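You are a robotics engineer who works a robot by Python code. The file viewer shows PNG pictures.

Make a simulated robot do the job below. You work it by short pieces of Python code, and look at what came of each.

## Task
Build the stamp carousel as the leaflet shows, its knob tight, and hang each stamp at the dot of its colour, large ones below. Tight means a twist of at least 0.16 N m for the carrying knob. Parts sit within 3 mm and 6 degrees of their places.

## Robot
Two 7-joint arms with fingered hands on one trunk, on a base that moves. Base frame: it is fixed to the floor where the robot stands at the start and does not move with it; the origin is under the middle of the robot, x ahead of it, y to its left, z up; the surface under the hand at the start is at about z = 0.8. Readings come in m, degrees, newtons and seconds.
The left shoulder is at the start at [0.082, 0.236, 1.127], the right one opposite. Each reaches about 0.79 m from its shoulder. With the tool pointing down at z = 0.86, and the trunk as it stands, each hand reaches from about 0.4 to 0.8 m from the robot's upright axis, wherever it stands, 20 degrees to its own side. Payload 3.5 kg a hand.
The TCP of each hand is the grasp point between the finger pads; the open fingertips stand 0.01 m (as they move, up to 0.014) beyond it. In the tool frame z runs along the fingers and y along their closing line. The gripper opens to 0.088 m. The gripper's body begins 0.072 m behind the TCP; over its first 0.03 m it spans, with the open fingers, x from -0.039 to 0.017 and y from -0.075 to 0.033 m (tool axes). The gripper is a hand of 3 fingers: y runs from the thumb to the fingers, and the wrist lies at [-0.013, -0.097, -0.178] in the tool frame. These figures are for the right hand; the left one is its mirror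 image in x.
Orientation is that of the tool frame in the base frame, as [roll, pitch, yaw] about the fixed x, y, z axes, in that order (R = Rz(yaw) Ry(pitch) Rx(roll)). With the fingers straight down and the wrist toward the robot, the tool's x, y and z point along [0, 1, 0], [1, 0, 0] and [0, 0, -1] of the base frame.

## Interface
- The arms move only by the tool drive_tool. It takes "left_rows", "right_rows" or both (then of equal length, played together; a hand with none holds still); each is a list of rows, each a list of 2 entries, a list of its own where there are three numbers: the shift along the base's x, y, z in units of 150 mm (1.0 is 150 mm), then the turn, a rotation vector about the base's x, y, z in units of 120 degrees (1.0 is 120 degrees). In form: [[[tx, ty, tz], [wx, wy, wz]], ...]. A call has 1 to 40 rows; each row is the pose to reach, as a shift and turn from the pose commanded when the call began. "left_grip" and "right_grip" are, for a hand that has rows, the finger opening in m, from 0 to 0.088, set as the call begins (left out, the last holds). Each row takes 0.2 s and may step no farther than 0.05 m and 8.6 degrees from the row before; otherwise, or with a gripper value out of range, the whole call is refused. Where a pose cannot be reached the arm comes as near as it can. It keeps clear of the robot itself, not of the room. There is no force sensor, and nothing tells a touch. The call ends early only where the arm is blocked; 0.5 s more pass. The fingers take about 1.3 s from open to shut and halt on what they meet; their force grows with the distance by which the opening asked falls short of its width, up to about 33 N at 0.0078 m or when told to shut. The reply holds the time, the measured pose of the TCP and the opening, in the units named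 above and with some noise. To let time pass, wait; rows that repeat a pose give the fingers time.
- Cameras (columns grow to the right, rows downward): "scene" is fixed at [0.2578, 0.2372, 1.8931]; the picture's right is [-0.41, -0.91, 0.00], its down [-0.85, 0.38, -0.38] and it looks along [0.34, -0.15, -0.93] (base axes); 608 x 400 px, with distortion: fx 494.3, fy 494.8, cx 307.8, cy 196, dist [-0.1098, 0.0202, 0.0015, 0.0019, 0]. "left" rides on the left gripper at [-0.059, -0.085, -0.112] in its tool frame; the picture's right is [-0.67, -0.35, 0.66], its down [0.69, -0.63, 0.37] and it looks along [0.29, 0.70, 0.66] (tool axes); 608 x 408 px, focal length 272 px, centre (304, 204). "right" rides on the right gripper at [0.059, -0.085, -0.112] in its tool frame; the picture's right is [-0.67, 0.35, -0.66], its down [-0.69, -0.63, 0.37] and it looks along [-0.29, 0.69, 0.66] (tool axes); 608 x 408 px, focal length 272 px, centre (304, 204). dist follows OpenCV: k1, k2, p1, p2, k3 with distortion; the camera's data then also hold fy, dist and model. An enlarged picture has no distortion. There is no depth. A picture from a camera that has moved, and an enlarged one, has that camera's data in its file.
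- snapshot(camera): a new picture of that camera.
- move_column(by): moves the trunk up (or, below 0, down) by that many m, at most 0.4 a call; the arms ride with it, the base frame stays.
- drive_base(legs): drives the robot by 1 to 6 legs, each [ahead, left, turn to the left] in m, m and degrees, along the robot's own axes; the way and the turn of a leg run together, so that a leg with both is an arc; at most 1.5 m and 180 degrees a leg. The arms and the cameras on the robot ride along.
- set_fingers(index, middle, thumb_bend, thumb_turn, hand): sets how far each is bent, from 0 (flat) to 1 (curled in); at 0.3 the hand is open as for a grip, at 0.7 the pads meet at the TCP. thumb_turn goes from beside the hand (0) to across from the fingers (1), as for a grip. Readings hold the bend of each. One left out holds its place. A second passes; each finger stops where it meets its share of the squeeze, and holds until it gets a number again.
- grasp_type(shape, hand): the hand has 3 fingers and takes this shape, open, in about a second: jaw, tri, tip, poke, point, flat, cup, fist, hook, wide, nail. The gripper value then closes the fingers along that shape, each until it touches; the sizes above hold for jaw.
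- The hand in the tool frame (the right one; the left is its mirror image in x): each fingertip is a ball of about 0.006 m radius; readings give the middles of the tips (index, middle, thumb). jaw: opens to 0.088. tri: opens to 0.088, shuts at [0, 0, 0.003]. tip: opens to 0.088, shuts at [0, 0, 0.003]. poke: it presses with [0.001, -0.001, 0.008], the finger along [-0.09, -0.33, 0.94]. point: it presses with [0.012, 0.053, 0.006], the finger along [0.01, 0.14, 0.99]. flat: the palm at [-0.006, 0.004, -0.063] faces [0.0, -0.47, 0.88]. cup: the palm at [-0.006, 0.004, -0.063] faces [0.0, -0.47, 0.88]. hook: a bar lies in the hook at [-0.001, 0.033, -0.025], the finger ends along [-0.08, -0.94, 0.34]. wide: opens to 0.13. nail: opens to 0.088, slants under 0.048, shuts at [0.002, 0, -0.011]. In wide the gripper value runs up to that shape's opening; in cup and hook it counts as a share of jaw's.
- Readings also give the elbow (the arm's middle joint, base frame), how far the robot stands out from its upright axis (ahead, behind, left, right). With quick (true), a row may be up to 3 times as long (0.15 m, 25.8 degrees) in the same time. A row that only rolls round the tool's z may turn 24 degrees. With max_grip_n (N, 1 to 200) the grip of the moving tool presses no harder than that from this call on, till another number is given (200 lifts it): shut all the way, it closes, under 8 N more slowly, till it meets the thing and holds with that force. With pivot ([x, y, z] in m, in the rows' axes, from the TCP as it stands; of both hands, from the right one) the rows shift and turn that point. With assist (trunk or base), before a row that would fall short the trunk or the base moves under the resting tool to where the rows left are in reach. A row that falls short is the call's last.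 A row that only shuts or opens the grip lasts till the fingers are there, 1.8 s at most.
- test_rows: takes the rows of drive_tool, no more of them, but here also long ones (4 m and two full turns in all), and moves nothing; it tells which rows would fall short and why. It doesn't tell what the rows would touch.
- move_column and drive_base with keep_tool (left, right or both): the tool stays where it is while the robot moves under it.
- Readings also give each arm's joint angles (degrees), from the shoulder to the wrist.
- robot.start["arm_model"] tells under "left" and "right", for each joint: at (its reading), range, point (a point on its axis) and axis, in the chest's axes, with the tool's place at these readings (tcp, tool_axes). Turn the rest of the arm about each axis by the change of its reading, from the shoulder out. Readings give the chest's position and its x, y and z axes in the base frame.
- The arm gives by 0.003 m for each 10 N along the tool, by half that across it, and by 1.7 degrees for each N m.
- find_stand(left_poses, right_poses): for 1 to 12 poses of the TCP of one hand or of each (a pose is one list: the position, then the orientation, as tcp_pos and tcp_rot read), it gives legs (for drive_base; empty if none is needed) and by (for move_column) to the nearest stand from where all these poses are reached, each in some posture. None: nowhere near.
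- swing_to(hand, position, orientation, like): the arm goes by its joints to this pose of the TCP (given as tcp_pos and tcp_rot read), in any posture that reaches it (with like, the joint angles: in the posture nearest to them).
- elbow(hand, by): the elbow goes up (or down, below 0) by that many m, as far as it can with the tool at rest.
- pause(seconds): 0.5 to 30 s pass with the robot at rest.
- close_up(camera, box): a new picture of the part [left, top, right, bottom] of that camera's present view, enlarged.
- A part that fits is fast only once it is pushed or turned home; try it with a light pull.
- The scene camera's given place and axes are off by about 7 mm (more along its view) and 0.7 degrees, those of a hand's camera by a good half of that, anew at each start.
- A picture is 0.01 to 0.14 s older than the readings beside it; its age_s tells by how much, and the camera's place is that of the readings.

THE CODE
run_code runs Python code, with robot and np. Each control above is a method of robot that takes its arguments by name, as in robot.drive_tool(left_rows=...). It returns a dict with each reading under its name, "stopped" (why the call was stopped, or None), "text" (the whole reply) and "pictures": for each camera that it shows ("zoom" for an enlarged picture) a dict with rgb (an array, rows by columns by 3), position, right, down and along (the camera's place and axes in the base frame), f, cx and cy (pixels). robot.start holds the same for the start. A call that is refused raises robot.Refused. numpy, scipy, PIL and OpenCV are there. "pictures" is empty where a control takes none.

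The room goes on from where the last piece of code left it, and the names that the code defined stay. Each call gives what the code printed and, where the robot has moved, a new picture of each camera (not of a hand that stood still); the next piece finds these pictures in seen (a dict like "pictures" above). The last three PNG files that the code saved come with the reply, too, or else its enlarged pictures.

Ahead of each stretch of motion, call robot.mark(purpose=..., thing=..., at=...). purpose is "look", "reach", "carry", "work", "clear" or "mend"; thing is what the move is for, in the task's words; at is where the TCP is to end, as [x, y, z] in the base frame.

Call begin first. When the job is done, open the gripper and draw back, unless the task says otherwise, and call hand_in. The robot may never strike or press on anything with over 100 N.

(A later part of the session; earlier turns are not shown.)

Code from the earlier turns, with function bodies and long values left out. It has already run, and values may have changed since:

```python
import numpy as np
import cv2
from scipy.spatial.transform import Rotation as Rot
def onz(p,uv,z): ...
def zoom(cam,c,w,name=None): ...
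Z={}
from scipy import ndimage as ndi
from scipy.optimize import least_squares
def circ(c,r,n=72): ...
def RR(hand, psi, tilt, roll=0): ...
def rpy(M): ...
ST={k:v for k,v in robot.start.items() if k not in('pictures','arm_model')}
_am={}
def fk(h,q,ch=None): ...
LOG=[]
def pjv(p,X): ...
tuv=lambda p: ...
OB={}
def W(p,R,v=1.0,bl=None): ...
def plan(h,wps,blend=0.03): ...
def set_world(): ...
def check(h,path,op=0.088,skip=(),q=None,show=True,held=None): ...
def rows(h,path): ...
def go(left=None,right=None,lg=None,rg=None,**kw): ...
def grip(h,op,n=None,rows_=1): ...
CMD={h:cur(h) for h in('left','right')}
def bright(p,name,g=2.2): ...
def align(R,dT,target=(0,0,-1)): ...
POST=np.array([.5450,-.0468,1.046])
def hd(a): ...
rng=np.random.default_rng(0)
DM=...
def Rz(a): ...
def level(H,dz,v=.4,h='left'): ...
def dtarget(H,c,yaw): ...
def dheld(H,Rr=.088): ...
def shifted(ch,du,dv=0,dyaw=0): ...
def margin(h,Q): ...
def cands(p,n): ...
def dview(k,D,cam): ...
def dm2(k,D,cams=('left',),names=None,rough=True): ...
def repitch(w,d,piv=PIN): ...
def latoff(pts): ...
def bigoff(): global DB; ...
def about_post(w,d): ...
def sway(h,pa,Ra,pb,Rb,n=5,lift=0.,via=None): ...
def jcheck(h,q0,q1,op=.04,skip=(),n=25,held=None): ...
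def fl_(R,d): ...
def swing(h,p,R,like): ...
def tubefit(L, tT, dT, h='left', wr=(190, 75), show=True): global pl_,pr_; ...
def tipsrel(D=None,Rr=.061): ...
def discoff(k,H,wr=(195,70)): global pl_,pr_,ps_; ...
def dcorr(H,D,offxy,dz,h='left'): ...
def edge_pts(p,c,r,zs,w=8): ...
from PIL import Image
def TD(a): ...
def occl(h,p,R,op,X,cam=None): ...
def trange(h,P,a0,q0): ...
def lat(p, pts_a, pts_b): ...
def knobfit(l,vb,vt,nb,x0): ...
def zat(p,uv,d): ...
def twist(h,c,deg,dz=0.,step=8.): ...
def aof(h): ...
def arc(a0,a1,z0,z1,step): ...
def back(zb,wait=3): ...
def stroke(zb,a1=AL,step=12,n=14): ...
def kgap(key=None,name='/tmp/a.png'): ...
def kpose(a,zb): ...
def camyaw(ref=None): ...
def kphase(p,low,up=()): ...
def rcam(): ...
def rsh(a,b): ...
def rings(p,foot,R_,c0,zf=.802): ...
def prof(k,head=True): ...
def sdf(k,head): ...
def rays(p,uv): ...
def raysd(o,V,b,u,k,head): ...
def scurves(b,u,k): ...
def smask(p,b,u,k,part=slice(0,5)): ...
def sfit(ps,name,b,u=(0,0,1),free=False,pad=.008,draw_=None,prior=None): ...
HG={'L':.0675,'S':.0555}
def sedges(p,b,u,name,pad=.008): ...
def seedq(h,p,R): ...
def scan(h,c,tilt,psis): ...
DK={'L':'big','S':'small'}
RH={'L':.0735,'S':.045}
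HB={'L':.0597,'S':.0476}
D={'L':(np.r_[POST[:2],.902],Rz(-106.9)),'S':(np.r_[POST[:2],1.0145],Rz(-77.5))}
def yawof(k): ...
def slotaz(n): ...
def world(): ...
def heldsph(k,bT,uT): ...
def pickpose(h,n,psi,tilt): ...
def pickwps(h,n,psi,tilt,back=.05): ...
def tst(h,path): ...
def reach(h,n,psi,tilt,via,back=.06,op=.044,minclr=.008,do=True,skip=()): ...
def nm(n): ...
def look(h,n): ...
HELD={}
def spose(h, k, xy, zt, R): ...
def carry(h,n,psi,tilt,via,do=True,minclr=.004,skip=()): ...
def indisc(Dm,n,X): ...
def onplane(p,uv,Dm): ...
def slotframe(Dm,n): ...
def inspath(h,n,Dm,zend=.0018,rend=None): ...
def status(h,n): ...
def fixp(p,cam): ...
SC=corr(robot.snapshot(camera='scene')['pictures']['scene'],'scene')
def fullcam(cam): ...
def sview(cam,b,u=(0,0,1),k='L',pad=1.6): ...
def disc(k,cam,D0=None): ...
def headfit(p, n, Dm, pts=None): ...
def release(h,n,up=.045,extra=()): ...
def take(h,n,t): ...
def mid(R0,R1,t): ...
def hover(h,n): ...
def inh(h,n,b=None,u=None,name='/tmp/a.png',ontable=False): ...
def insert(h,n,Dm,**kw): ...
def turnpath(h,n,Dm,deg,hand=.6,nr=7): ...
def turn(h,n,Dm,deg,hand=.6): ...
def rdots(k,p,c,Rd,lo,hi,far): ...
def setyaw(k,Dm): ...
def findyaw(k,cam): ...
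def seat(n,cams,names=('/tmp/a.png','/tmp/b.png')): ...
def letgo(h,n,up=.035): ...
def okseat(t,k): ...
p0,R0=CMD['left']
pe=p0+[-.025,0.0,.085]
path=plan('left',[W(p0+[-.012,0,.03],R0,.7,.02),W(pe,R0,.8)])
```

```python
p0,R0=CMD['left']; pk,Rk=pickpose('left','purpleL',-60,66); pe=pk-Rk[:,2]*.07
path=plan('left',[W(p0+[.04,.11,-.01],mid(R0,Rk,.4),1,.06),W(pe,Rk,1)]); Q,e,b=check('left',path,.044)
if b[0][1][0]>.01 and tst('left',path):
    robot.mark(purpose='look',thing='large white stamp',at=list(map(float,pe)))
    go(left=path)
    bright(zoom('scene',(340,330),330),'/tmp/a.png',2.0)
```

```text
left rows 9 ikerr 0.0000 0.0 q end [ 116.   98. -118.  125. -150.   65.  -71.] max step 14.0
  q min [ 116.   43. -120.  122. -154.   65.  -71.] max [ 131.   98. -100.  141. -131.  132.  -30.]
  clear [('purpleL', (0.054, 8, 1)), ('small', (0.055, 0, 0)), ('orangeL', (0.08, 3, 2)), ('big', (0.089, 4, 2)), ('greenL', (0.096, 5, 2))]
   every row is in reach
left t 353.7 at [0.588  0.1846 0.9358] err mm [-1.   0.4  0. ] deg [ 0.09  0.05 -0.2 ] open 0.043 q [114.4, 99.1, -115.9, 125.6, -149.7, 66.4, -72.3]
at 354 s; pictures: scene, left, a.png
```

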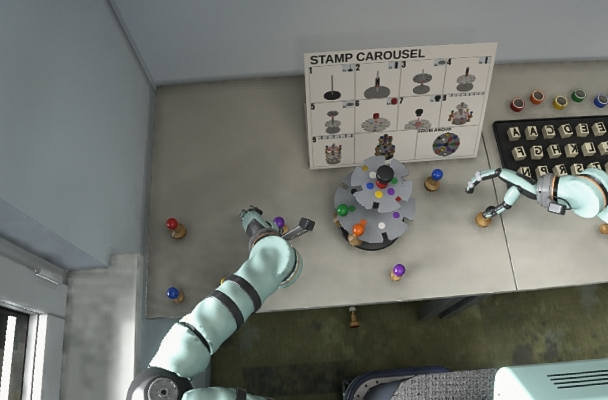

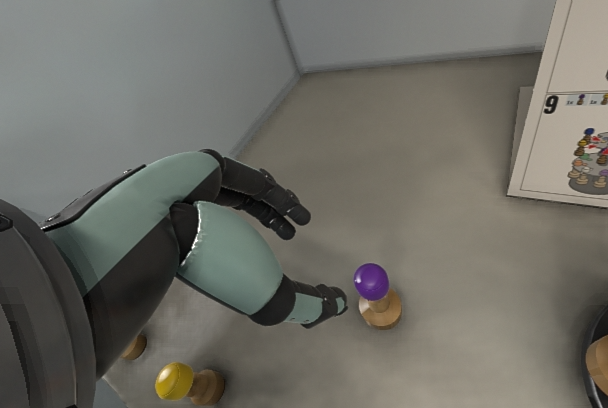

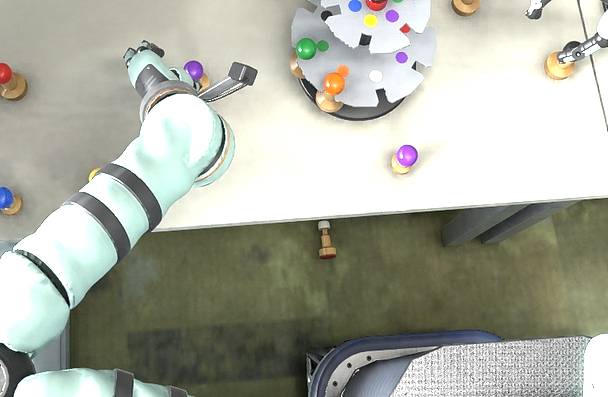

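```python
Z['s_floor']=zoom('scene',(354,318),60); bright(Z['s_floor'],'/tmp/a.png',2.2)
for uv in[(353,310),(354,326)]:
    X=onz(SC,uv,.015); print(X,tuv(X))
X=onz(SC,(353.5,318),.015)
print(ST['trunk travel left (down, up)'],ST['chest position'],ST['stands out'])
for h in('left','right'):
    for nme,R in(('TD-20',TD(-20)),('TD70',TD(70)),('TD-110',TD(-110)),('RR60',RR(h,-20,60)),('RR45',RR(h,-20,45))):
        try: r=robot.find_stand(**{h+'_poses':[list(map(float,np.r_[X[:2],.016]))+list(map(float,rpy(R)))]}); print(h,nme,r['text'][:300])
        except Exception as e: print(h,nme,'ERR',e)
```

```text
[ 0.4503 -0.0228  0.015 ] [0.431  0.1326 0.015 ]
[ 0.3948 -0.0001  0.015 ] [0.3711 0.135  0.015 ]
[-0.181, 0.274] [0.0043, 0.0083, 1.1025] [0.575, 0.259, 0.585, 0.52]
left TD-20 legs: None
by: None
left TD70 legs: None
by: None
left TD-110 legs: None
by: None
left RR60 legs: None
by: None
left RR45 legs: None
by: None
right TD-20 legs: None
by: None
right TD70 legs: None
by: None
right TD-110 legs: None
by: None
right RR60 legs: None
by: None
right RR45 legs: None
by: None
at 354 s; pictures: scene, a.png
```

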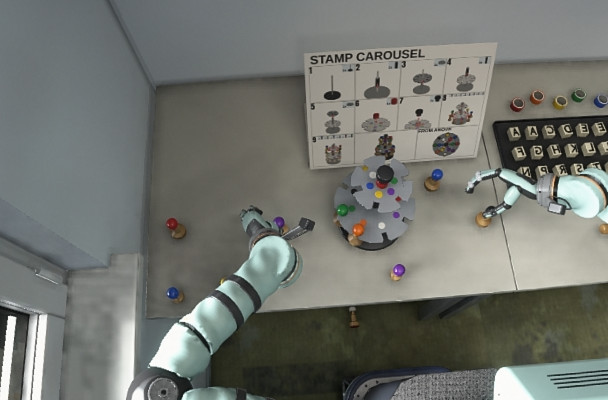

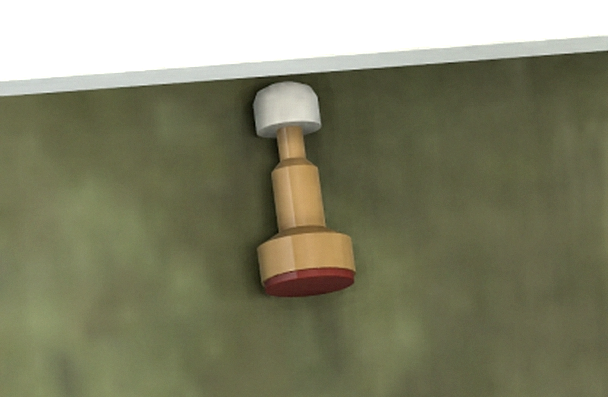

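```python
seen_=set()
for d in LOG:
    if 'chest position' in d:
        k=round(d['trunk travel left (down, up)'][0],2)
        if k not in seen_:
            seen_.add(k); A=np.array(d['chest axes']).T; cp=np.array(d['chest position']); print(d['t'],d['trunk travel left (down, up)'],d['robot x, y, heading'],cp,'bow %.1f'%np.degrees(np.arcsin(-A[2,0])),'shoulder',np.round(cp+A@_am['left']['pt'][1],3))
print(_am['left']['pt'],_am['left']['ax'],_am['left']['tcp'])
P=_am['left']['pt']; print([round(np.linalg.norm(P[i+1]-P[i]),4) for i in range(6)],np.linalg.norm(_am['left']['tcp']-P[5]))
def fs(h,p,R):
    r=robot.find_stand(**{h+'_poses':[list(map(float,p))+list(map(float,rpy(R)))]}); return r
r=fs('left',[.42,0,.3],TD(-20)); print({k:v for k,v in r.items() if k!='pictures'})
```

```text
1.6 [-0.2, 0.254] [0.0484, -0.0082, -20.5] [ 0.0723 -0.0156  1.1207] bow 10.0 shoulder [0.208 0.185 1.125]
3.7 [-0.08, 0.374] [0.0484, -0.0081, -20.4] [ 0.1264 -0.0365  0.9853] bow 21.3 shoulder [0.262 0.164 0.979]
280.0 [-0.194, 0.26] [-0.0214, 0.0216, -20.5] [-0.0008  0.0093  1.1175] bow 10.3 shoulder [0.135 0.21  1.122]
338.0 [-0.181, 0.274] [-0.0214, 0.0216, -20.5] [0.0053 0.0061 1.1015] bow 11.6 shoulder [0.141 0.207 1.105]
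[[0.0363 0.1722 0.0009]
 [0.0555 0.2352 0.0149]
 [0.078  0.3204 0.0348]
 [0.1508 0.5097 0.0993]
 [0.2123 0.4604 0.154 ]
 [0.3086 0.315  0.2398]
 [0.349  0.3151 0.2023]] [[ 0.001  -0.9551 -0.2962]
 [ 0.2669 -0.2852  0.9206]
 [-0.2489 -0.9432 -0.2201]
 [ 0.6642 -0.0009 -0.7475]
 [-0.4957  0.748  -0.4413]
 [-0.949  -0.1298 -0.2874]
 [-0.733  -0.0009  0.6803]] [0.4353 0.3025 0.0818]
[np.float64(0.0673), np.float64(0.0903), np.float64(0.2128), np.float64(0.0959), np.float64(0.1944), np.float64(0.0551)] 0.20291165565339025
{'stopped': None, 'text': 'legs: [[0.075, 0.0, 0.0], [0.0, 0.0, -15.0]]\nby: -0.1', 'legs': [[0.075, 0.0, 0.0], [0.0, 0.0, -15.0]], 'by': -0.1}
at 354 s; pictures: scene
```

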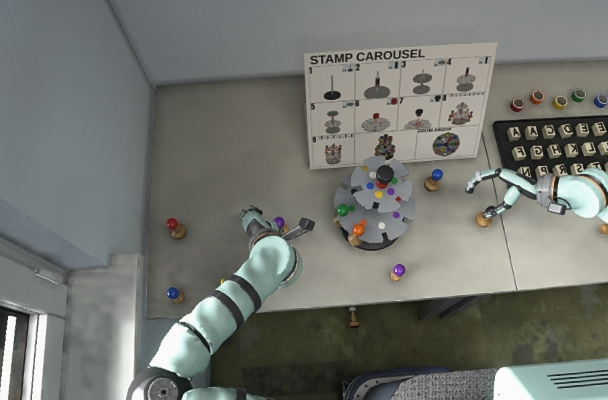

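```python
m=_am['left']; P,A=m['pt'],m['ax']
def meet(i,j):
    M=np.c_[A[i],-A[j]]; t=np.linalg.lstsq(M,P[j]-P[i],rcond=None)[0]; return (P[i]+A[i]*t[0]+P[j]+A[j]*t[1])/2,np.linalg.norm(P[i]+A[i]*t[0]-P[j]-A[j]*t[1])
for i in range(6): print(i,meet(i,i+1))
from scipy.optimize import minimize
I3=np.eye(3); SH=meet(0,1)[0]
def lowest(h,ch,tipT,n=12):
    lo,hi=_am[h]['rng'].T; best=None
    for i in range(n):
        q0=np.r_[rng.uniform(-20,60),rng.uniform(-20,30),rng.uniform(-100,100),rng.uniform(5,30),rng.uniform(-150,150,3)]
        s=minimize(lambda q:(lambda f:(f[0]+f[1]@tipT)[2]*100)(fk(h,q,ch)),q0,bounds=list(zip(lo+1,hi-1)),method='L-BFGS-B',options=dict(eps=1e-3))
        if best is None or s.fun<best.fun: best=s
    return best.fun/100,best.x
def bowch(bow,x,z): return np.array([x,0,z]),Rot.from_euler('y',bow,degrees=True).as_matrix()
for tip in([0,0,0],[0,.05,.003],[0,.095,-.02]):
    zl,q=lowest('left',bowch(31,.12,.88),np.array(tip,float)); p,R,_,_=fk('left',q,bowch(31,.12,.88)); print(tip,round(zl,4),np.round(q),p,R[2])
Rv=align(TD(-20),np.array([-.013,.097,.178])/.2031)
for z in(.2,.15,.12,.1,.08,.06,.04):
    o=[]
    for a in(0,90,180,270):
        r=fs('left',[.42,0,z],Rz(a)@Rv); o.append((r['legs'],r['by']))
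    print(z,o)
```

```text
0 (array([0.0459, 0.2344, 0.0174]), np.float64(0.019977206831888))
1 (array([0.0555, 0.2352, 0.0149]), np.float64(9.646071448088704e-06))
2 (array([0.1406, 0.5145, 0.0902]), np.float64(0.02884185312075933))
3 (array([0.1589, 0.5193, 0.1065]), np.float64(0.0288464833066415))
4 (array([0.3087, 0.315 , 0.2398]), np.float64(3.3805868275412e-05))
5 (array([0.3086, 0.315 , 0.2398]), np.float64(5.0332279307954375e-05))
[0, 0, 0] 0.0663 [ 32.   8. -88.  11. 111.  11. -61.] [0.1621 0.2386 0.0663] [ 0.0628 -0.4774 -0.8764]
[0, 0.05, 0.003] 0.0359 [  32.    8.  -88.   11. -158.    9.  -87.] [0.1287 0.2227 0.0697] [ 0.0548 -0.6296 -0.775 ]
[0, 0.095, -0.02] 0.0204 [  32.   -3.   88.   11. -136.   20. -154.] [0.2332 0.2121 0.081 ] [ 0.0511 -0.7715 -0.6342]
0.2 [(None, None), (None, None), (None, None), (None, None)]
0.15 [(None, None), (None, None), (None, None), (None, None)]
0.12 [(None, None), (None, None), (None, None), (None, None)]
0.1 [(None, None), (None, None), (None, None), (None, None)]
0.08 [(None, None), (None, None), (None, None), (None, None)]
0.06 [(None, None), (None, None), (None, None), (None, None)]
0.04 [(None, None), (None, None), (None, None), (None, None)]
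at 354 s; pictures: scene
```

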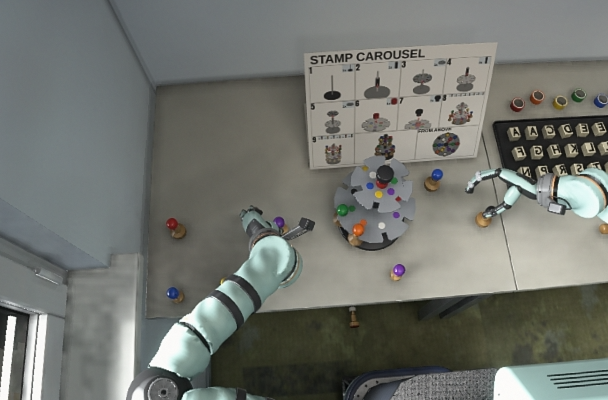

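```python
B=np.array([-.0214,.0216,0]); 
def bf(x,y,z,hdg=-20.5,B_=None): return (B if B_ is None else B_)+Rz(hdg)@[x,y,0]+[0,0,z]
bright(zoom('scene',(420,365),200),'/tmp/a.png',2.2)
for uv in[(343,395),(347,380),(360,372),(400,370),(440,369)]:
    print(uv,[np.round(Rz(20.5)@(onz(SC,uv,z)-B),3) for z in(.05,.15,.3)])
p0,R0=CMD['left']
for z in(.35,.3,.2,.15,.12,.09,.07,.05):
    for (x,y) in((.2,.38),):
        for a in(-110,70):
            Rv=align(TD(a),np.array([-.013,.097,.178])/.2031)
            path=[(bf(.4,.5,.8),mid(R0,Rv,.5)),(bf(.3,.45,.5),Rv),(bf(x,y,z),Rv)]
            print(z,a,robot.test_rows(left_rows=rows('left',path))['text'].split('\n')[0][:330])
```

```text
(343, 395) [array([0.155, 0.19 , 0.05 ]), array([0.156, 0.196, 0.15 ]), array([0.158, 0.205, 0.3  ])]
(347, 380) [array([0.205, 0.172, 0.05 ]), array([0.204, 0.178, 0.15 ]), array([0.202, 0.189, 0.3  ])]
(360, 372) [array([0.229, 0.122, 0.05 ]), array([0.227, 0.132, 0.15 ]), array([0.223, 0.146, 0.3  ])]
(400, 370) [array([ 0.226, -0.022,  0.05 ]), array([ 0.223, -0.005,  0.15 ]), array([0.22 , 0.021, 0.3  ])]
(440, 369) [array([ 0.218, -0.167,  0.05 ]), array([ 0.216, -0.142,  0.15 ]), array([ 0.213, -0.105,  0.3  ])]
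0.35 -110 left hand would fall short: row 1, 2 (row 1: joint 7 at its end (1 is at the shoulder); short by 0.047 m and 15.0 degrees; another posture of the arm reaches the last pose; with assist the robot looks for a place from which the rows are in reach)
0.35 70 every row is in reach
0.3 -110 left hand would fall short: row 1, 2, 3 (row 1: joint 7 at its end (1 is at the shoulder); short by 0.047 m and 15.0 degrees; the last pose is in reach with the trunk moved by -0.1 m; with assist the robot looks for a place from which the rows are in reach)
0.3 70 left hand would fall short: row 3 (row 3: the arm is stretched; short by 0.044 m and 0.0 degrees; the last pose is in reach with the trunk moved by -0.1 m; with assist the robot looks for a place from which the rows are in reach)
0.2 -110 left hand would fall short: row 1, 2, 3 (row 1: joint 7 at its end (1 is at the shoulder); short by 0.047 m and 15.0 degrees; the last pose is in reach with the trunk moved by -0.15 m; with assist the robot looks for a place from which the rows are in reach)
0.2 70 left hand would fall short: row 3 (row 3: the arm is stretched; short by 0.168 m and 0.0 degrees; the last pose is in reach with the trunk moved by -0.15 m; with assist the robot looks for a place from which the rows are in reach)
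0.15 -110 left hand would fall short: row 1, 2, 3 (row 1: joint 7 at its end (1 is at the shoulder); short by 0.047 m and 15.0 degrees; the last pose is in reach with the trunk moved by -0.15 m; with assist the robot looks for a place from which the rows are in reach)
0.15 70 left hand would fall short: row 3 (row 3: the arm is stretched; short by 0.224 m and 0.0 degrees; the last pose is in reach with the trunk moved by -0.15 m; with assist the robot looks for a place from which the rows are in reach)
0.12 -110 left hand would fall short: row 1, 2, 3 (row 1: joint 7 at its end (1 is at the shoulder); short by 0.047 m and 15.0 degrees; no clear posture reaches the last pose from here; with assist the robot looks for a place from which the rows are in reach)
0.12 70 left hand would fall short: row 3 (row 3: the arm is stretched; short by 0.257 m and 0.0 degrees; no clear posture reaches the last pose from here; with assist the robot looks for a place from which the rows are in reach)
0.09 -110 left hand would fall short: row 1, 2, 3 (row 1: joint 7 at its end (1 is at the shoulder); short by 0.047 m and 15.0 degrees; no clear posture reaches the last pose from here; with assist the robot looks for a place from which the rows are in reach)
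0.09 70 left hand would fall short: row 3 (row 3: the arm is stretched; short by 0.29 m and 0.0 degrees; no clear posture reaches the last pose from here; with assist the robot looks for a place from which the rows are in reach)
0.07 -110 left hand would fall short: row 1, 2, 3 (row 1: joint 7 at its end (1 is at the shoulder); short by 0.047 m and 15.0 degrees; no clear posture reaches the last pose from here; with assist the robot looks for a place from which the rows are in reach)
0.07 70 left hand would fall short: row 3 (row 3: the arm is stretched; short by 0.309 m and 0.0 degrees; no clear posture reaches the last pose from here; with assist the robot looks for a place from which the rows are in reach)
0.05 -110 left hand would fall short: row 1, 2, 3 (row 1: joint 7 at its end (1 is at the shoulder); short by 0.047 m and 15.0 degrees; no clear posture reaches the last pose from here; with assist the robot looks for a place from which the rows are in reach)
0.05 70 left hand would fall short: row 3 (row 3: the arm is stretched; short by 0.331 m and 0.0 degrees; no clear posture reaches the last pose from here; with assist the robot looks for a place from which the rows are in reach)
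at 354 s; pictures: scene, a.png
```

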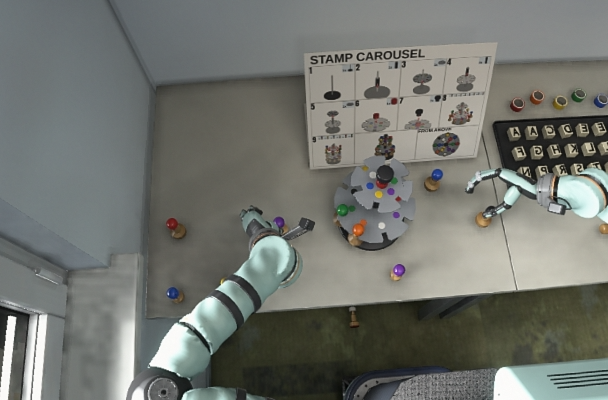

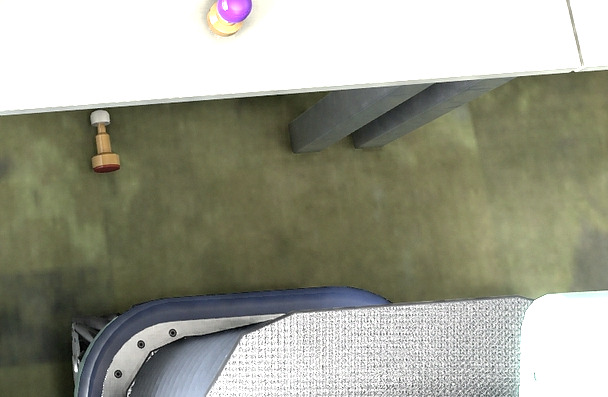

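```python
def reachable(p,Rv):
    path=[(bf(.4,.5,.8),mid(R0,Rv,.5)),(bf(.3,.45,.5),Rv),(p,Rv)]
    t=robot.test_rows(left_rows=rows('left',path))['text'].split('\n')[0]; return 'trunk moved' in t,t
for (x,y) in((.2,.38),(.2,.3),(.16,.28),(.25,.28)):
    for a in(-110,-20,70,160):
        Rv=align(TD(a),np.array([-.013,.097,.178])/.2031); lo,hi=.08,.2
        if not reachable(bf(x,y,hi),Rv)[0]: print((x,y),a,'none',reachable(bf(x,y,hi),Rv)[1][-200:-70]); continue
        for i in range(5):
            m_=(lo+hi)/2
            if reachable(bf(x,y,m_),Rv)[0]: hi=m_
            else: lo=m_
        print((x,y),a,round(hi,3))
```

```text
(0.2, 0.38) -110 0.129
(0.2, 0.38) -20 0.129
(0.2, 0.38) 70 0.129
(0.2, 0.38) 160 0.133
(0.2, 0.3) -110 0.118
(0.2, 0.3) -20 0.118
(0.2, 0.3) 70 0.118
(0.2, 0.3) 160 0.118
(0.16, 0.28) -110 0.114
(0.16, 0.28) -20 0.114
(0.16, 0.28) 70 0.114
(0.16, 0.28) 160 0.114
(0.25, 0.28) -110 0.121
(0.25, 0.28) -20 0.121
(0.25, 0.28) 70 0.121
(0.25, 0.28) 160 0.121
at 354 s; pictures: scene
```

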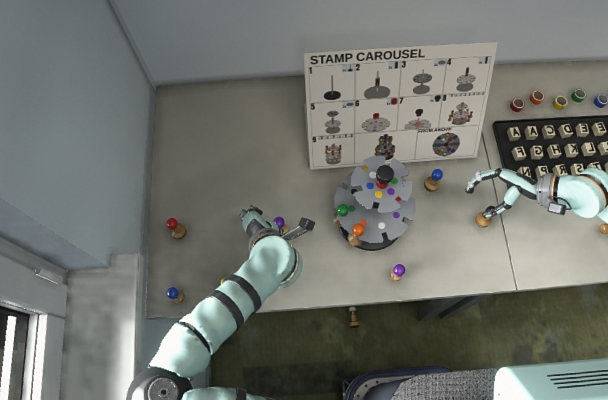

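```python
TGT={'left':np.array([.0002,.0005,.003]),'right':np.array([-.0002,.0005,.003])}
def pickpose(h,n,psi,tilt):
    R=RR(h,psi,tilt); return OB[n]+[0,0,HG[n[-1]]+.001]-R@TGT[h],R
def take(h,n,t,force=6):
    for i in range(2):
        d=np.array(t)-TGT[h]; d=d-np.array([.059*(1 if h=='left' else -1),.085,.115])*np.clip(d[1],-.001,.001)/.085*.5
        if abs(d[0])<.0008 and abs(d[1])<.002 and abs(d[2])<.0013: break
        p0,R0=CMD[h]; go(**{h:[(p0+R0@d,R0)],h[0]+'g':.034},max_grip_n=force); t=look(h,n)
    grip(h,0.0,force); b=OB.pop(n); set_world(); b,u=inh(h,n,b,np.array([0,0,1.]),name='/tmp/c.png')
    c=HELD[h][0]+HELD[h][1]*HG[n[-1]]; ft=np.array(ST[h+'_fingertips']); s=1 if h=='left' else -1
    ok=-.0018<c[0]*s<.0022 and ST[h+'_opening']>.017; print('  grip ok' if ok else '  GRIP DOUBTFUL'); return ok
pk,Rk=pickpose('left','purpleL',-60,66); pL=plan('left',[W(pk,Rk,.5)])
pb,Rb=pickpose('right','blackL',80,66); pR=plan('right',[W(pb-Rb[:,2]*.075,Rb,1)])
b1=check('left',pL,.044,skip=('purpleL',))[2]; b2=check('right',pR,.044)[2]
if min(b1[0][1][0],b2[0][1][0])>.01 and tst('right',pR):
    robot.mark(purpose='reach',thing='large purple stamp',at=list(map(float,pk)))
    go(left=pL,right=pR,lg=.042,rg=.042); t=look('left','purpleL'); ok=take('left','purpleL',t)
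```

```text
left rows 5 ikerr 0.0000 0.0 q end [ 101.   88. -113.  119. -159.   63.  -59.] max step 4.0
  q min [ 101.   88. -115.  119. -159.   63.  -70.] max [ 112.   97. -113.  124. -151.   65.  -59.]
  clear [('table', (0.058, 4, 1)), ('small', (0.072, 4, 16)), ('greenL', (0.093, 4, 16)), ('greenL_f', (0.097, 4, 2)), ('orangeL', (0.098, 4, 16))]
right rows 6 ikerr 0.0000 0.0 q end [  79.   77.  -66.  114. -118.   51. -133.] max step 8.0
  q min [  74.   67.  -66.  110. -118.   44. -143.] max [  79.   77.  -55.  114.  -93.   51. -133.]
  clear [('blackL', (0.058, 5, 1)), ('tray', (0.101, 5, 1)), ('blackL_f', (0.11, 5, 1)), ('small', (0.116, 0, 0)), ('blueL', (0.126, 2, 1))]
   every row is in reach
left t 355.4 at [0.6021 0.1595 0.8718] err mm [-0.1 -0.8  0.5] deg [ 0.09  0.05 -0.2 ] open 0.042 q [106.9, 87.6, -118.8, 120.3, -159.2, 62.7, -56.8]
right t 355.4 at [ 0.4227 -0.3195  0.9384] err mm [ 0.1  0.6 -1.4] deg [0.11 0.07 0.04] open 0.0417 q [77.4, 77.3, -64.0, 114.9, -118.4, 52.3, -133.7]
purpleL foot [0.6033 0.1608 0.8   ] up [0. 0. 1.] n 289 inl 0.50
head in tool [1.8 1.7 2.8]
left t 356.1 at [0.6028 0.1614 0.8709] err mm [ 0.7 -0.6 -0.7] deg [ 0.09  0.05 -0.2 ] open 0.035 q [106.9, 88.0, -118.8, 120.3, -159.1, 62.5, -57.1]
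purpleL foot [0.6033 0.1602 0.8   ] up [0. 0. 1.] n 245 inl 0.48
head in tool [-0.2 -0.2  2.7]
left t 357.6 at [0.6027 0.1611 0.871 ] err mm [ 0.6 -0.9 -0.6] deg [ 0.09  0.05 -0.2 ] open 0.0188 q [106.9, 88.0, -118.8, 120.3, -159.1, 62.5, -57.1]
[[-0.0053, 0.0159, 0.0025], [0.01, 0.0151, 0.0025], [-0.0001, -0.0168, 0.0032]] [0.61, 0.62, 0.62, 1.0]
  head in tool mm [0.2 0.4 3.2] lean 0.3 foot [0.6034 0.16   0.8005] inl 0.61 216
  grip ok
at 358 s; pictures: scene, right, left, a.png, c.png
```

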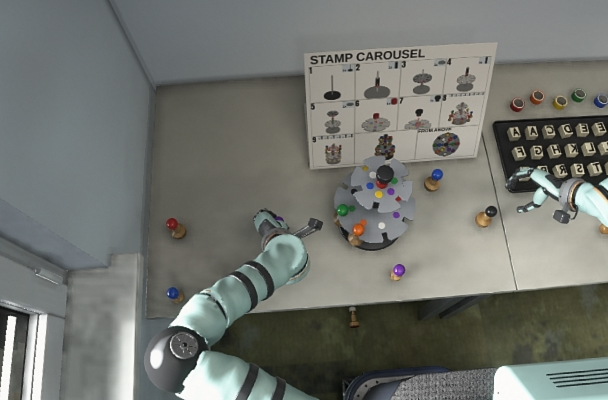

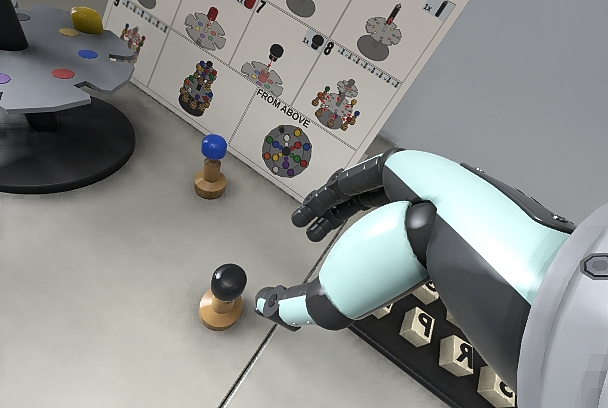

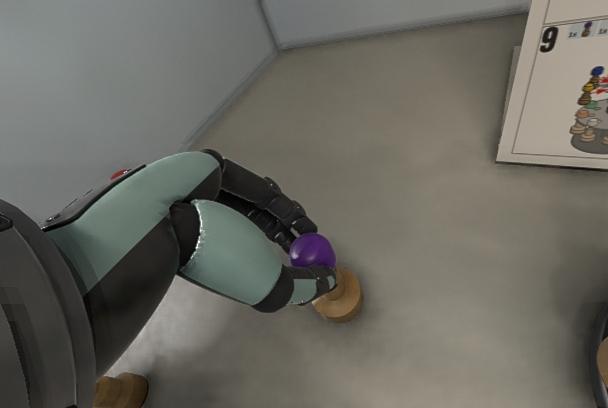

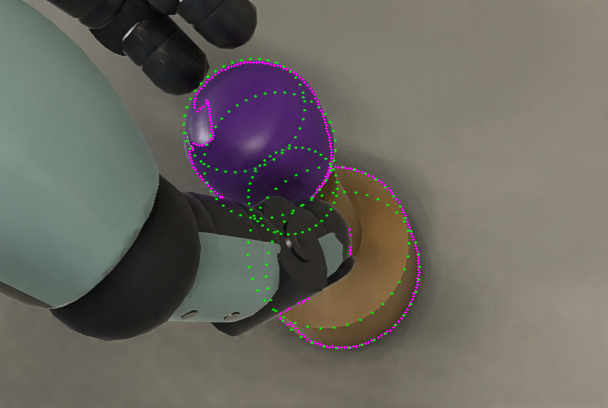

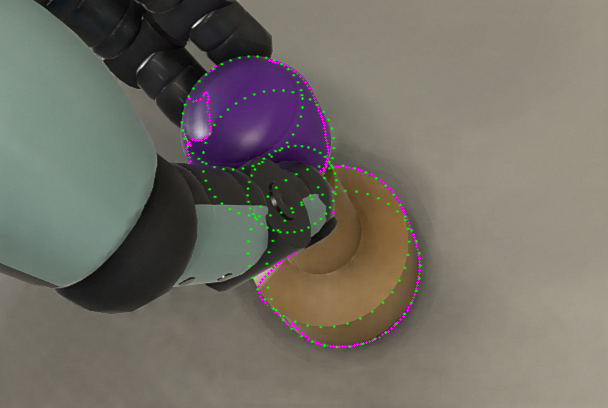

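```python
p0,R0=CMD['left']; print(slotaz('purpleL'))
pm=np.array([.51,.10,.935]); Rm_=RR('left',-35,66)
path=plan('left',[W(p0+[0,0,.035],R0,.6,.02),W(pm,Rm_,.8)]); Q,e,b=check('left',path,.02,held=heldsph('L',*HELD['left']),skip=('table',))
robot.mark(purpose='carry',thing='large purple stamp',at=[.484,-.088,.915])
go(left=path); b,u=inh('left','purpleL'); print(ST['left_fingertips'])
```

```text
213.75044899462992
left rows 7 ikerr 0.0000 0.0 q end [ 119.   73. -113.  134. -154.  109.  -44.] max step 12.0
  q min [ 107.   73. -118.  120. -158.   63.  -63.] max [ 119.   90. -113.  134. -154.  109.  -44.]
  clear [('big', (0.045, 6, 26)), ('small', (0.048, 4, 16)), ('orangeL_f', (0.049, 6, 26)), ('greenL_f', (0.052, 6, 26)), ('orangeL', (0.053, 6, 26))]
left t 360.0 at [0.5093 0.0987 0.9337] err mm [-0.7 -1.3 -1.3] deg [-0.4  -0.09  0.08] open 0.0189 q [121.0, 72.6, -114.7, 135.3, -152.7, 108.0, -41.9]
  head in tool mm [1.1 0.2 3.8] lean 3.9 foot [0.5126 0.0948 0.8624] inl 0.66 213
[[-0.0053, 0.0159, 0.0025], [0.0102, 0.0137, 0.0036], [-0.0005, -0.0174, 0.0021]]
at 360 s; pictures: scene, left, a.png
```

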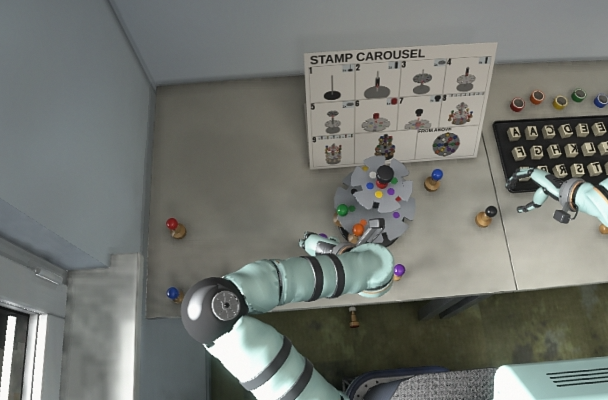

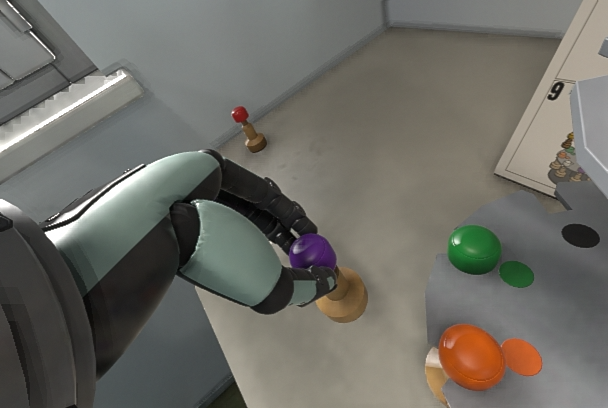

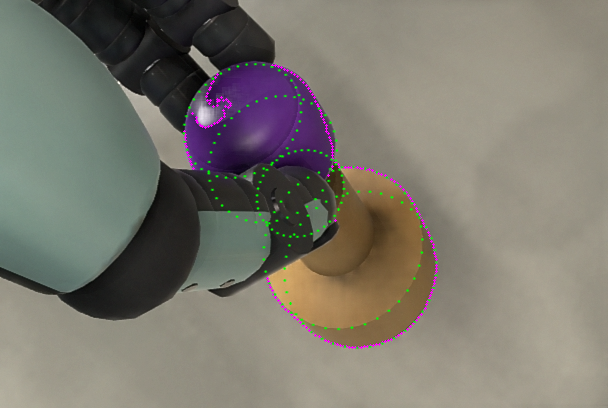

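```python
p0,R0=CMD['left']
def around(az,r,z): return np.r_[POST[:2],z]+hd(az)*r
if carry('left','purpleL',8,62,lambda ph,Rh,e:[W(around(150,.132,.947),mid(R0,Rh,.4),1,.04),W(around(190,.128,.945),mid(R0,Rh,.85),1,.03),W(ph+e*.008+[0,0,.008],Rh,.7,.015)]):
    Dm,t=hover('left','purpleL')
```

```text
left rows 9 ikerr 0.0000 0.0 q end [ 121.   19. -107.   78. -119.  131.  -29.] max step 13.0
  q min [ 121.   19. -114.   78. -151.  109.  -41.] max [ 123.   71. -102.  134. -119.  133.  -23.]
  clear [('purpleS', (0.005, 4, 26)), ('big', (0.008, 8, 28)), ('orangeL_f', (0.021, 2, 26)), ('orangeL', (0.022, 2, 26)), ('base', (0.028, 8, 26))]
left rows 1 ikerr 0.0000 0.0 q end [ 120.   22. -109.   78. -119.  129.  -31.] max step 0
  q min [ 120.   22. -109.   78. -119.  129.  -31.] max [ 120.   22. -109.   78. -119.  129.  -31.]
  clear [('small', (0.022, 0, 9)), ('sl1', (0.042, 0, 0)), ('post', (0.049, 0, 0)), ('orangeL', (0.057, 0, 0)), ('sl2', (0.058, 0, 0))]
   every row is in reach
left t 362.3 at [ 0.4562 -0.1077  0.9187] err mm [-0.4 -1.7  0.7] deg [0.19 0.   0.02] open 0.0189 q [119.3, 19.3, -104.3, 78.8, -123.8, 135.6, -30.3]
['red', 'blue', 'yellow'] res 0.27 centre [ 0.5443 -0.0451  0.9001] yaw 169.2 normal [0.0006 0.0066 1.    ] tilt 0.38
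  head in tool mm [0.4 0.4 2.5] lean 2.5 foot [ 0.4596 -0.1076  0.8487] inl 0.58 202
  head underside in slot frame mm [107.2   2.3   7.8]
at 362 s; pictures: scene, left, a.png
```

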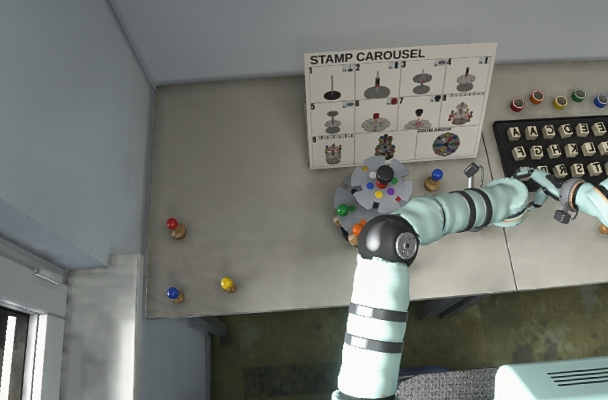

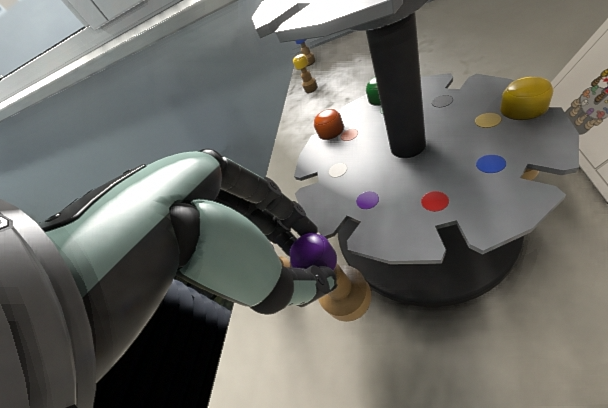

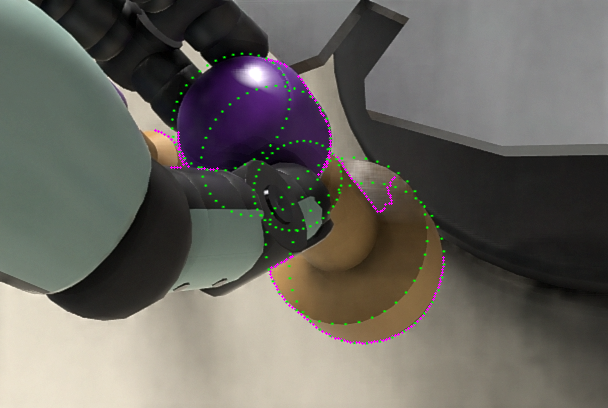

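```python
Dm,t=insert('left','purpleL',Dm,zend=.0025)
if okseat(t,'L'):
    Dm,t=turn('left','purpleL',Dm,-92,hand=.52); D['S']=(D['S'][0],Rz(-91.3)@D['S'][1])
```

```text
left rows 4 ikerr 0.0000 0.0 q end [ 119.   23. -108.   78. -120.  130.  -33.] max step 2.0
  q min [ 118.   20. -108.   78. -123.  130.  -33.] max [ 119.   23. -105.   78. -120.  134.  -31.]
  clear [('small', (0.02, 3, 11)), ('sl1', (0.042, 3, 0)), ('post', (0.049, 3, 0)), ('orangeL', (0.054, 3, 0)), ('sl2', (0.054, 3, 0))]
left t 363.3 at [ 0.4829 -0.0874  0.9123] err mm [-0.7 -2.2 -0.3] deg [ 0.12 -0.11 -0.1 ] open 0.0192 q [116.3, 23.3, -104.4, 77.8, -125.9, 134.7, -35.1]
['red', 'blue', 'yellow', 'white'] res 0.22 centre [ 0.5432 -0.0454  0.9011] yaw 169.2 normal [-0.0283 -0.0114  0.9995] tilt 1.75
  head underside in slot frame mm [72.9  0.6  3.1]
left rows 16 ikerr 0.0000 0.0 q end [ 123.   52. -117.  122. -140.  101.  -40.] max step 5.0
  q min [ 116.   24. -117.   80. -140.  101.  -40.] max [ 123.   53. -105.  122. -125.  133.  -31.]
  clear [('small', (0.019, 14, 16)), ('sl1', (0.042, 0, 0)), ('post', (0.049, 0, 0)), ('knob', (0.051, 14, 16)), ('sl2', (0.055, 0, 0))]
   every row is in reach
left t 367.0 at [0.5028 0.0171 0.9131] err mm [-0.4 -0.6  0.5] deg [0.12 0.13 0.11] open 0.0184 q [119.9, 54.2, -111.5, 123.2, -144.3, 107.8, -43.9]
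['purple', 'red', 'blue', 'white', 'black'] res 0.3 centre [ 0.5441 -0.0454  0.9017] yaw 78.4 normal [-0.0027  0.0241  0.9997] tilt 1.39
  head underside in slot frame mm [74.7 -0.4  2.7]
at 367 s; pictures: scene, left, a.png
```

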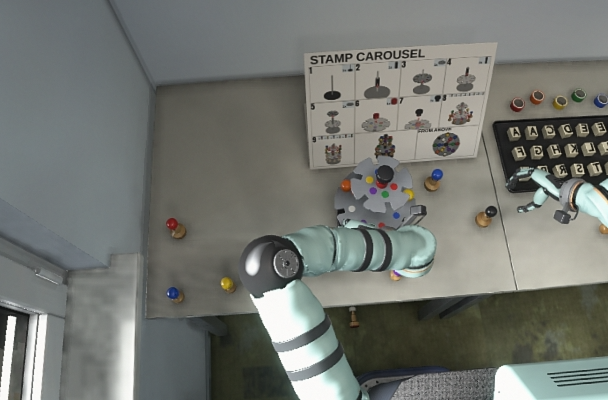

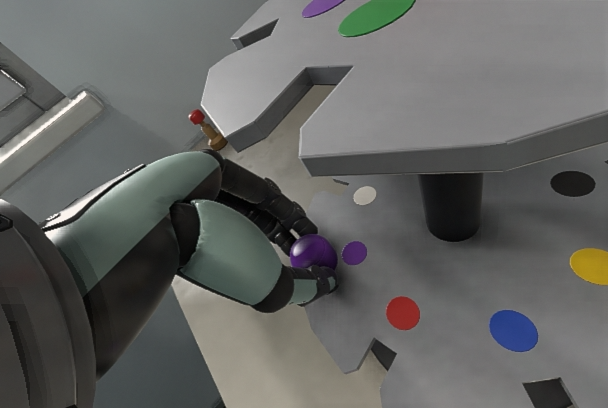

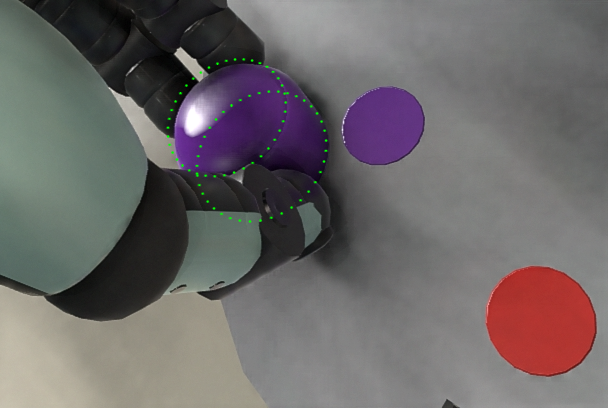

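```python
w=letgo('left','purpleL'); seat('purpleL',['left'],['/tmp/b.png'])
p0,R0=CMD['left']; pk,Rk=pickpose('left','redL',-35,66)
t=reach('left','redL',-35,66,[w,W(p0+[.03,.11,.05],R0,1,.05)],back=.055,op=.042,skip=('purpleL','big'))
if t is not None: ok=take('left','redL',t)
```

```text
left t 368.9 at [0.5032 0.0177 0.9116] err mm [ 0.   0.  -0.5] deg [-0.01  0.11  0.38] open 0.0377 q [119.7, 54.3, -111.5, 123.2, -144.3, 107.7, -43.8]
['purple', 'red', 'blue', 'white', 'black'] res 0.7 centre [ 0.545  -0.0455  0.9008] yaw 81.8 normal [-0.0066  0.0107  0.9999] tilt 0.72
  purpleL head at r 72.2 side -3.6 mm n 99 inl 0.19
left rows 14 ikerr 0.0000 0.0 q end [  98.   94. -118.   87. -136.   47.  -67.] max step 9.0
  q min [  98.   55. -122.   87. -150.   47.  -77.] max [ 127.  103. -112.  130. -135.  108.  -45.]
  clear [('sill', (-0.032, 11, 11)), ('lwall', (0.016, 11, 7)), ('small', (0.024, 0, 11)), ('knob', (0.047, 2, 16)), ('sl1', (0.057, 0, 2))]
   every row is in reach
not moved
at 369 s; pictures: scene, left, b.png
```

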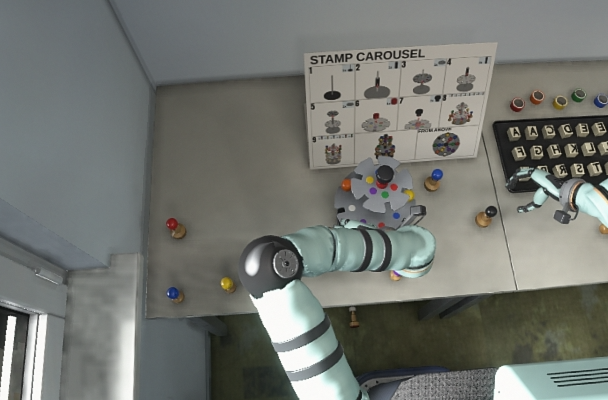

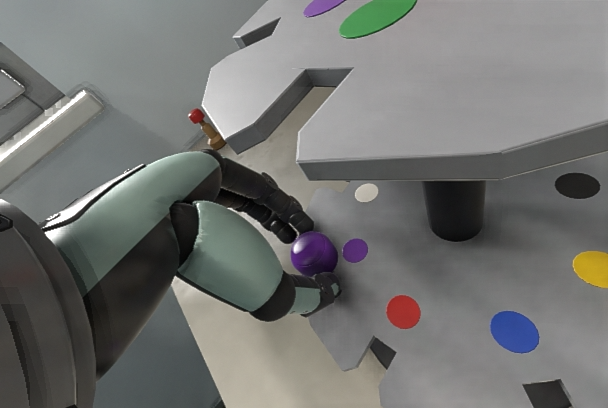

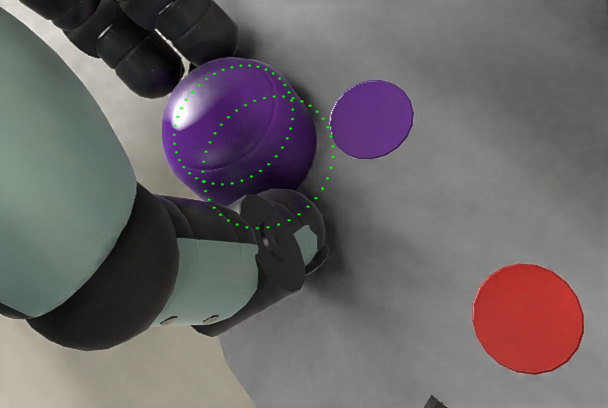

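```python
Dm=disc('L','left'); setyaw('L',Dm); seat('purpleL',['left'],['/tmp/b.png'])
bright(zoom('left',(320,260),150),'/tmp/a.png',1.5); print(ST['left_fingertips'],ST['left_bend'])
for psi,tilt in((-10,66),(10,66),(25,66),(40,66)):
    pk,Rk=pickpose('left','redL',psi,tilt); print(psi)
    path=plan('left',[w,W(p0+[.03,.11,.05],mid(R0,Rk,.3),1,.05)]+pickwps('left','redL',psi,tilt,.055)); check('left',path,.042,skip=('redL','purpleL','big'))
```

```text
['purple', 'red', 'blue', 'white', 'black'] res 0.57 centre [ 0.5451 -0.0458  0.9008] yaw 77.7 normal [-0.0001  0.0054  1.    ] tilt 0.31
['purple', 'red', 'blue', 'white', 'black'] res 0.4 centre [ 0.5451 -0.0458  0.9008] yaw 77.7 normal [-0.0002  0.0054  1.    ] tilt 0.31
  purpleL head at r 72.5 side 1.6 mm n 111 inl 0.21
[[-0.0044, 0.0219, 0.0031], [0.0093, 0.0268, 0.0032], [-0.0002, -0.0263, 0.0021]] [0.55, 0.52, 0.52, 1.0]
-10
left rows 14 ikerr 0.0000 0.0 q end [ 100.   86. -117.   84. -138.   71.  -56.] max step 8.0
  q min [ 100.   55. -123.   84. -149.   71.  -61.] max [ 127.   94. -112.  128. -138.  108.  -45.]
  clear [('sill', (-0.008, 11, 9)), ('small', (0.024, 0, 11)), ('lwall', (0.027, 13, 3)), ('knob', (0.043, 2, 16)), ('sl1', (0.057, 0, 2))]
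10
left rows 14 ikerr 0.0000 0.0 q end [  99.   78. -117.   74. -134.   87.  -52.] max step 9.0
  q min [  99.   55. -123.   74. -145.   87.  -54.] max [ 127.   86. -112.  127. -134.  110.  -45.]
  clear [('sill', (0.003, 11, 7)), ('small', (0.024, 0, 11)), ('lwall', (0.03, 13, 0)), ('knob', (0.039, 2, 16)), ('sl1', (0.057, 0, 2))]
25
left rows 14 ikerr 0.0000 0.0 q end [  98.   70. -117.   62. -128.   97.  -51.] max step 11.0
  q min [  98.   55. -123.   62. -143.   97.  -51.] max [ 127.   80. -112.  126. -128.  112.  -45.]
  clear [('sill', (0.012, 11, 4)), ('small', (0.024, 0, 11)), ('lwall', (0.033, 13, 0)), ('knob', (0.036, 2, 16)), ('post', (0.055, 2, 16))]
40
left rows 15 ikerr 0.0000 0.0 q end [  95.   62. -118.   45. -123.  107.  -54.] max step 14.0
  q min [  95.   55. -123.   45. -143.  107.  -54.] max [ 126.   75. -112.  125. -123.  116.  -45.]
  clear [('sill', (0.019, 12, 3)), ('small', (0.024, 0, 11)), ('knob', (0.03, 3, 16)), ('lwall', (0.038, 14, 0)), ('post', (0.051, 3, 16))]
at 369 s; pictures: b.png, a.png
```

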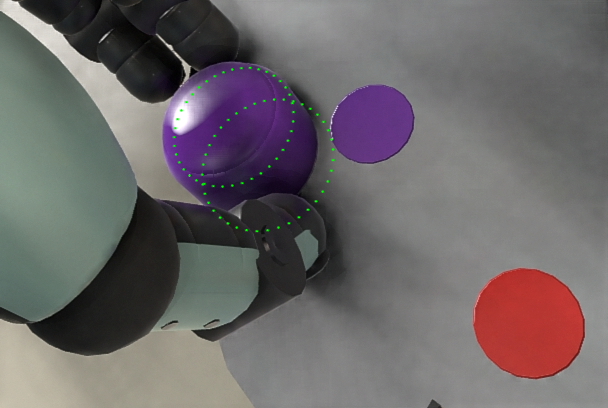

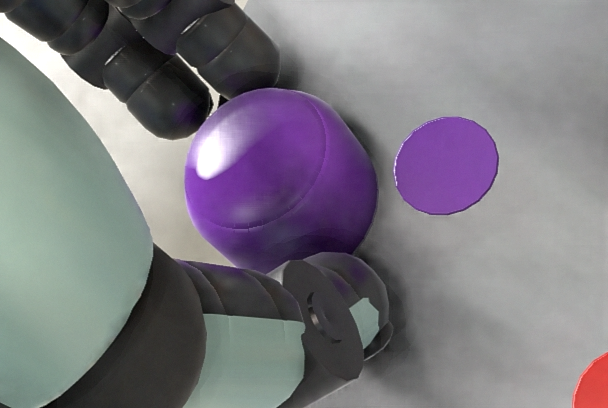

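```python
def headfit(p,n,Dm,pts=None):
    k=n[-1]; F=slotframe(Dm,n); u=F[:,2]; b=Dm[0]+F@[RH[k]+.0005,0,-HB[k]]; px=p['f']/np.linalg.norm(b+u*.065-p['position'])
    if pts is None:
        e=sedges(p,b,u,n,.005); near=ndi.distance_transform_edt(smask(p,b,u,k,slice(3,5))==0)
        e=e[near[np.clip(e[:,1].astype(int),0,near.shape[0]-1),e[:,0].astype(int)]<.004*px]
        ring=pjv(p,Dm[0]+F@[DM[DK[k]]['r'],0,0]+circ([0,0,0],.0082,24)@F.T).astype(np.float32)
        e=e[[cv2.pointPolygonTest(ring,(float(a[0]),float(a[1])),False)<0 for a in e]]
    else: e=np.array(pts,float)
    o,V=rays(p,e); best=None
    for x in([0,0],[.002,0],[-.0015,0],[.001,.0012],[.001,-.0012]):
        for fs in(.6,.3): s=least_squares(lambda x:raysd(o,V,b+F[:,:2]@x,u,k,True)*1000,x,x_scale=.001,loss='cauchy',f_scale=fs); x=s.x
        if best is None or s.cost<best.cost: best=s
    x=best.x; SEAT[n]=((RH[k]+.0005+x[0])*1000,x[1]*1000)
    print(' ',n,'head at r %.1f side %.1f mm'%SEAT[n],'n',len(e),'inl %.2f'%np.mean(np.abs(best.fun)<.4)); return b+F[:,:2]@x,u
SEAT={}
seat('purpleL',['left'],['/tmp/b.png'])
```

```text
['purple', 'red', 'blue', 'white', 'black'] res 0.5 centre [ 0.5451 -0.0458  0.9008] yaw 77.7 normal [0.     0.0057 1.    ] tilt 0.33
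  purpleL head at r 74.4 side -0.3 mm n 80 inl 0.28
at 369 s; pictures: b.png
```

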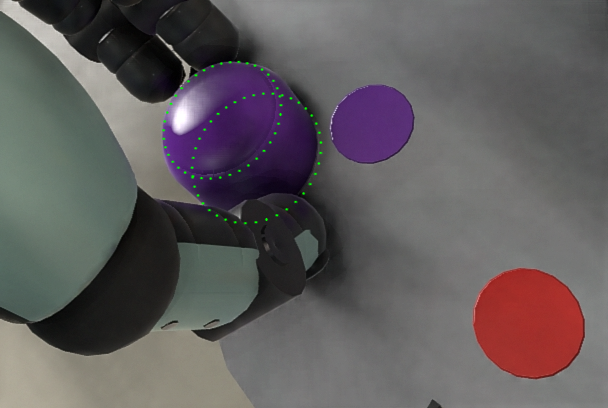

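```python
pk,Rk=pickpose('left','redL',25,68)
t=reach('left','redL',25,68,[w,W(p0+[.03,.11,.05],mid(R0,Rk,.35),1,.05),W(pk+[-.045,-.06,.065],Rk,1,.03)],back=.04,op=.042,skip=('purpleL','big'),minclr=.014)
if t is not None: ok=take('left','redL',t)
```

```text
left rows 14 ikerr 0.0000 0.0 q end [  98.   70. -117.   60. -127.   97.  -54.] max step 11.0
  q min [  98.   55. -123.   60. -143.   97.  -54.] max [ 126.   77. -112.  125. -127.  114.  -45.]
  clear [('sill', (0.012, 12, 7)), ('small', (0.024, 0, 11)), ('knob', (0.032, 3, 16)), ('lwall', (0.033, 13, 0)), ('post', (0.053, 3, 16))]
   every row is in reach
not moved
at 369 s; pictures: scene
```

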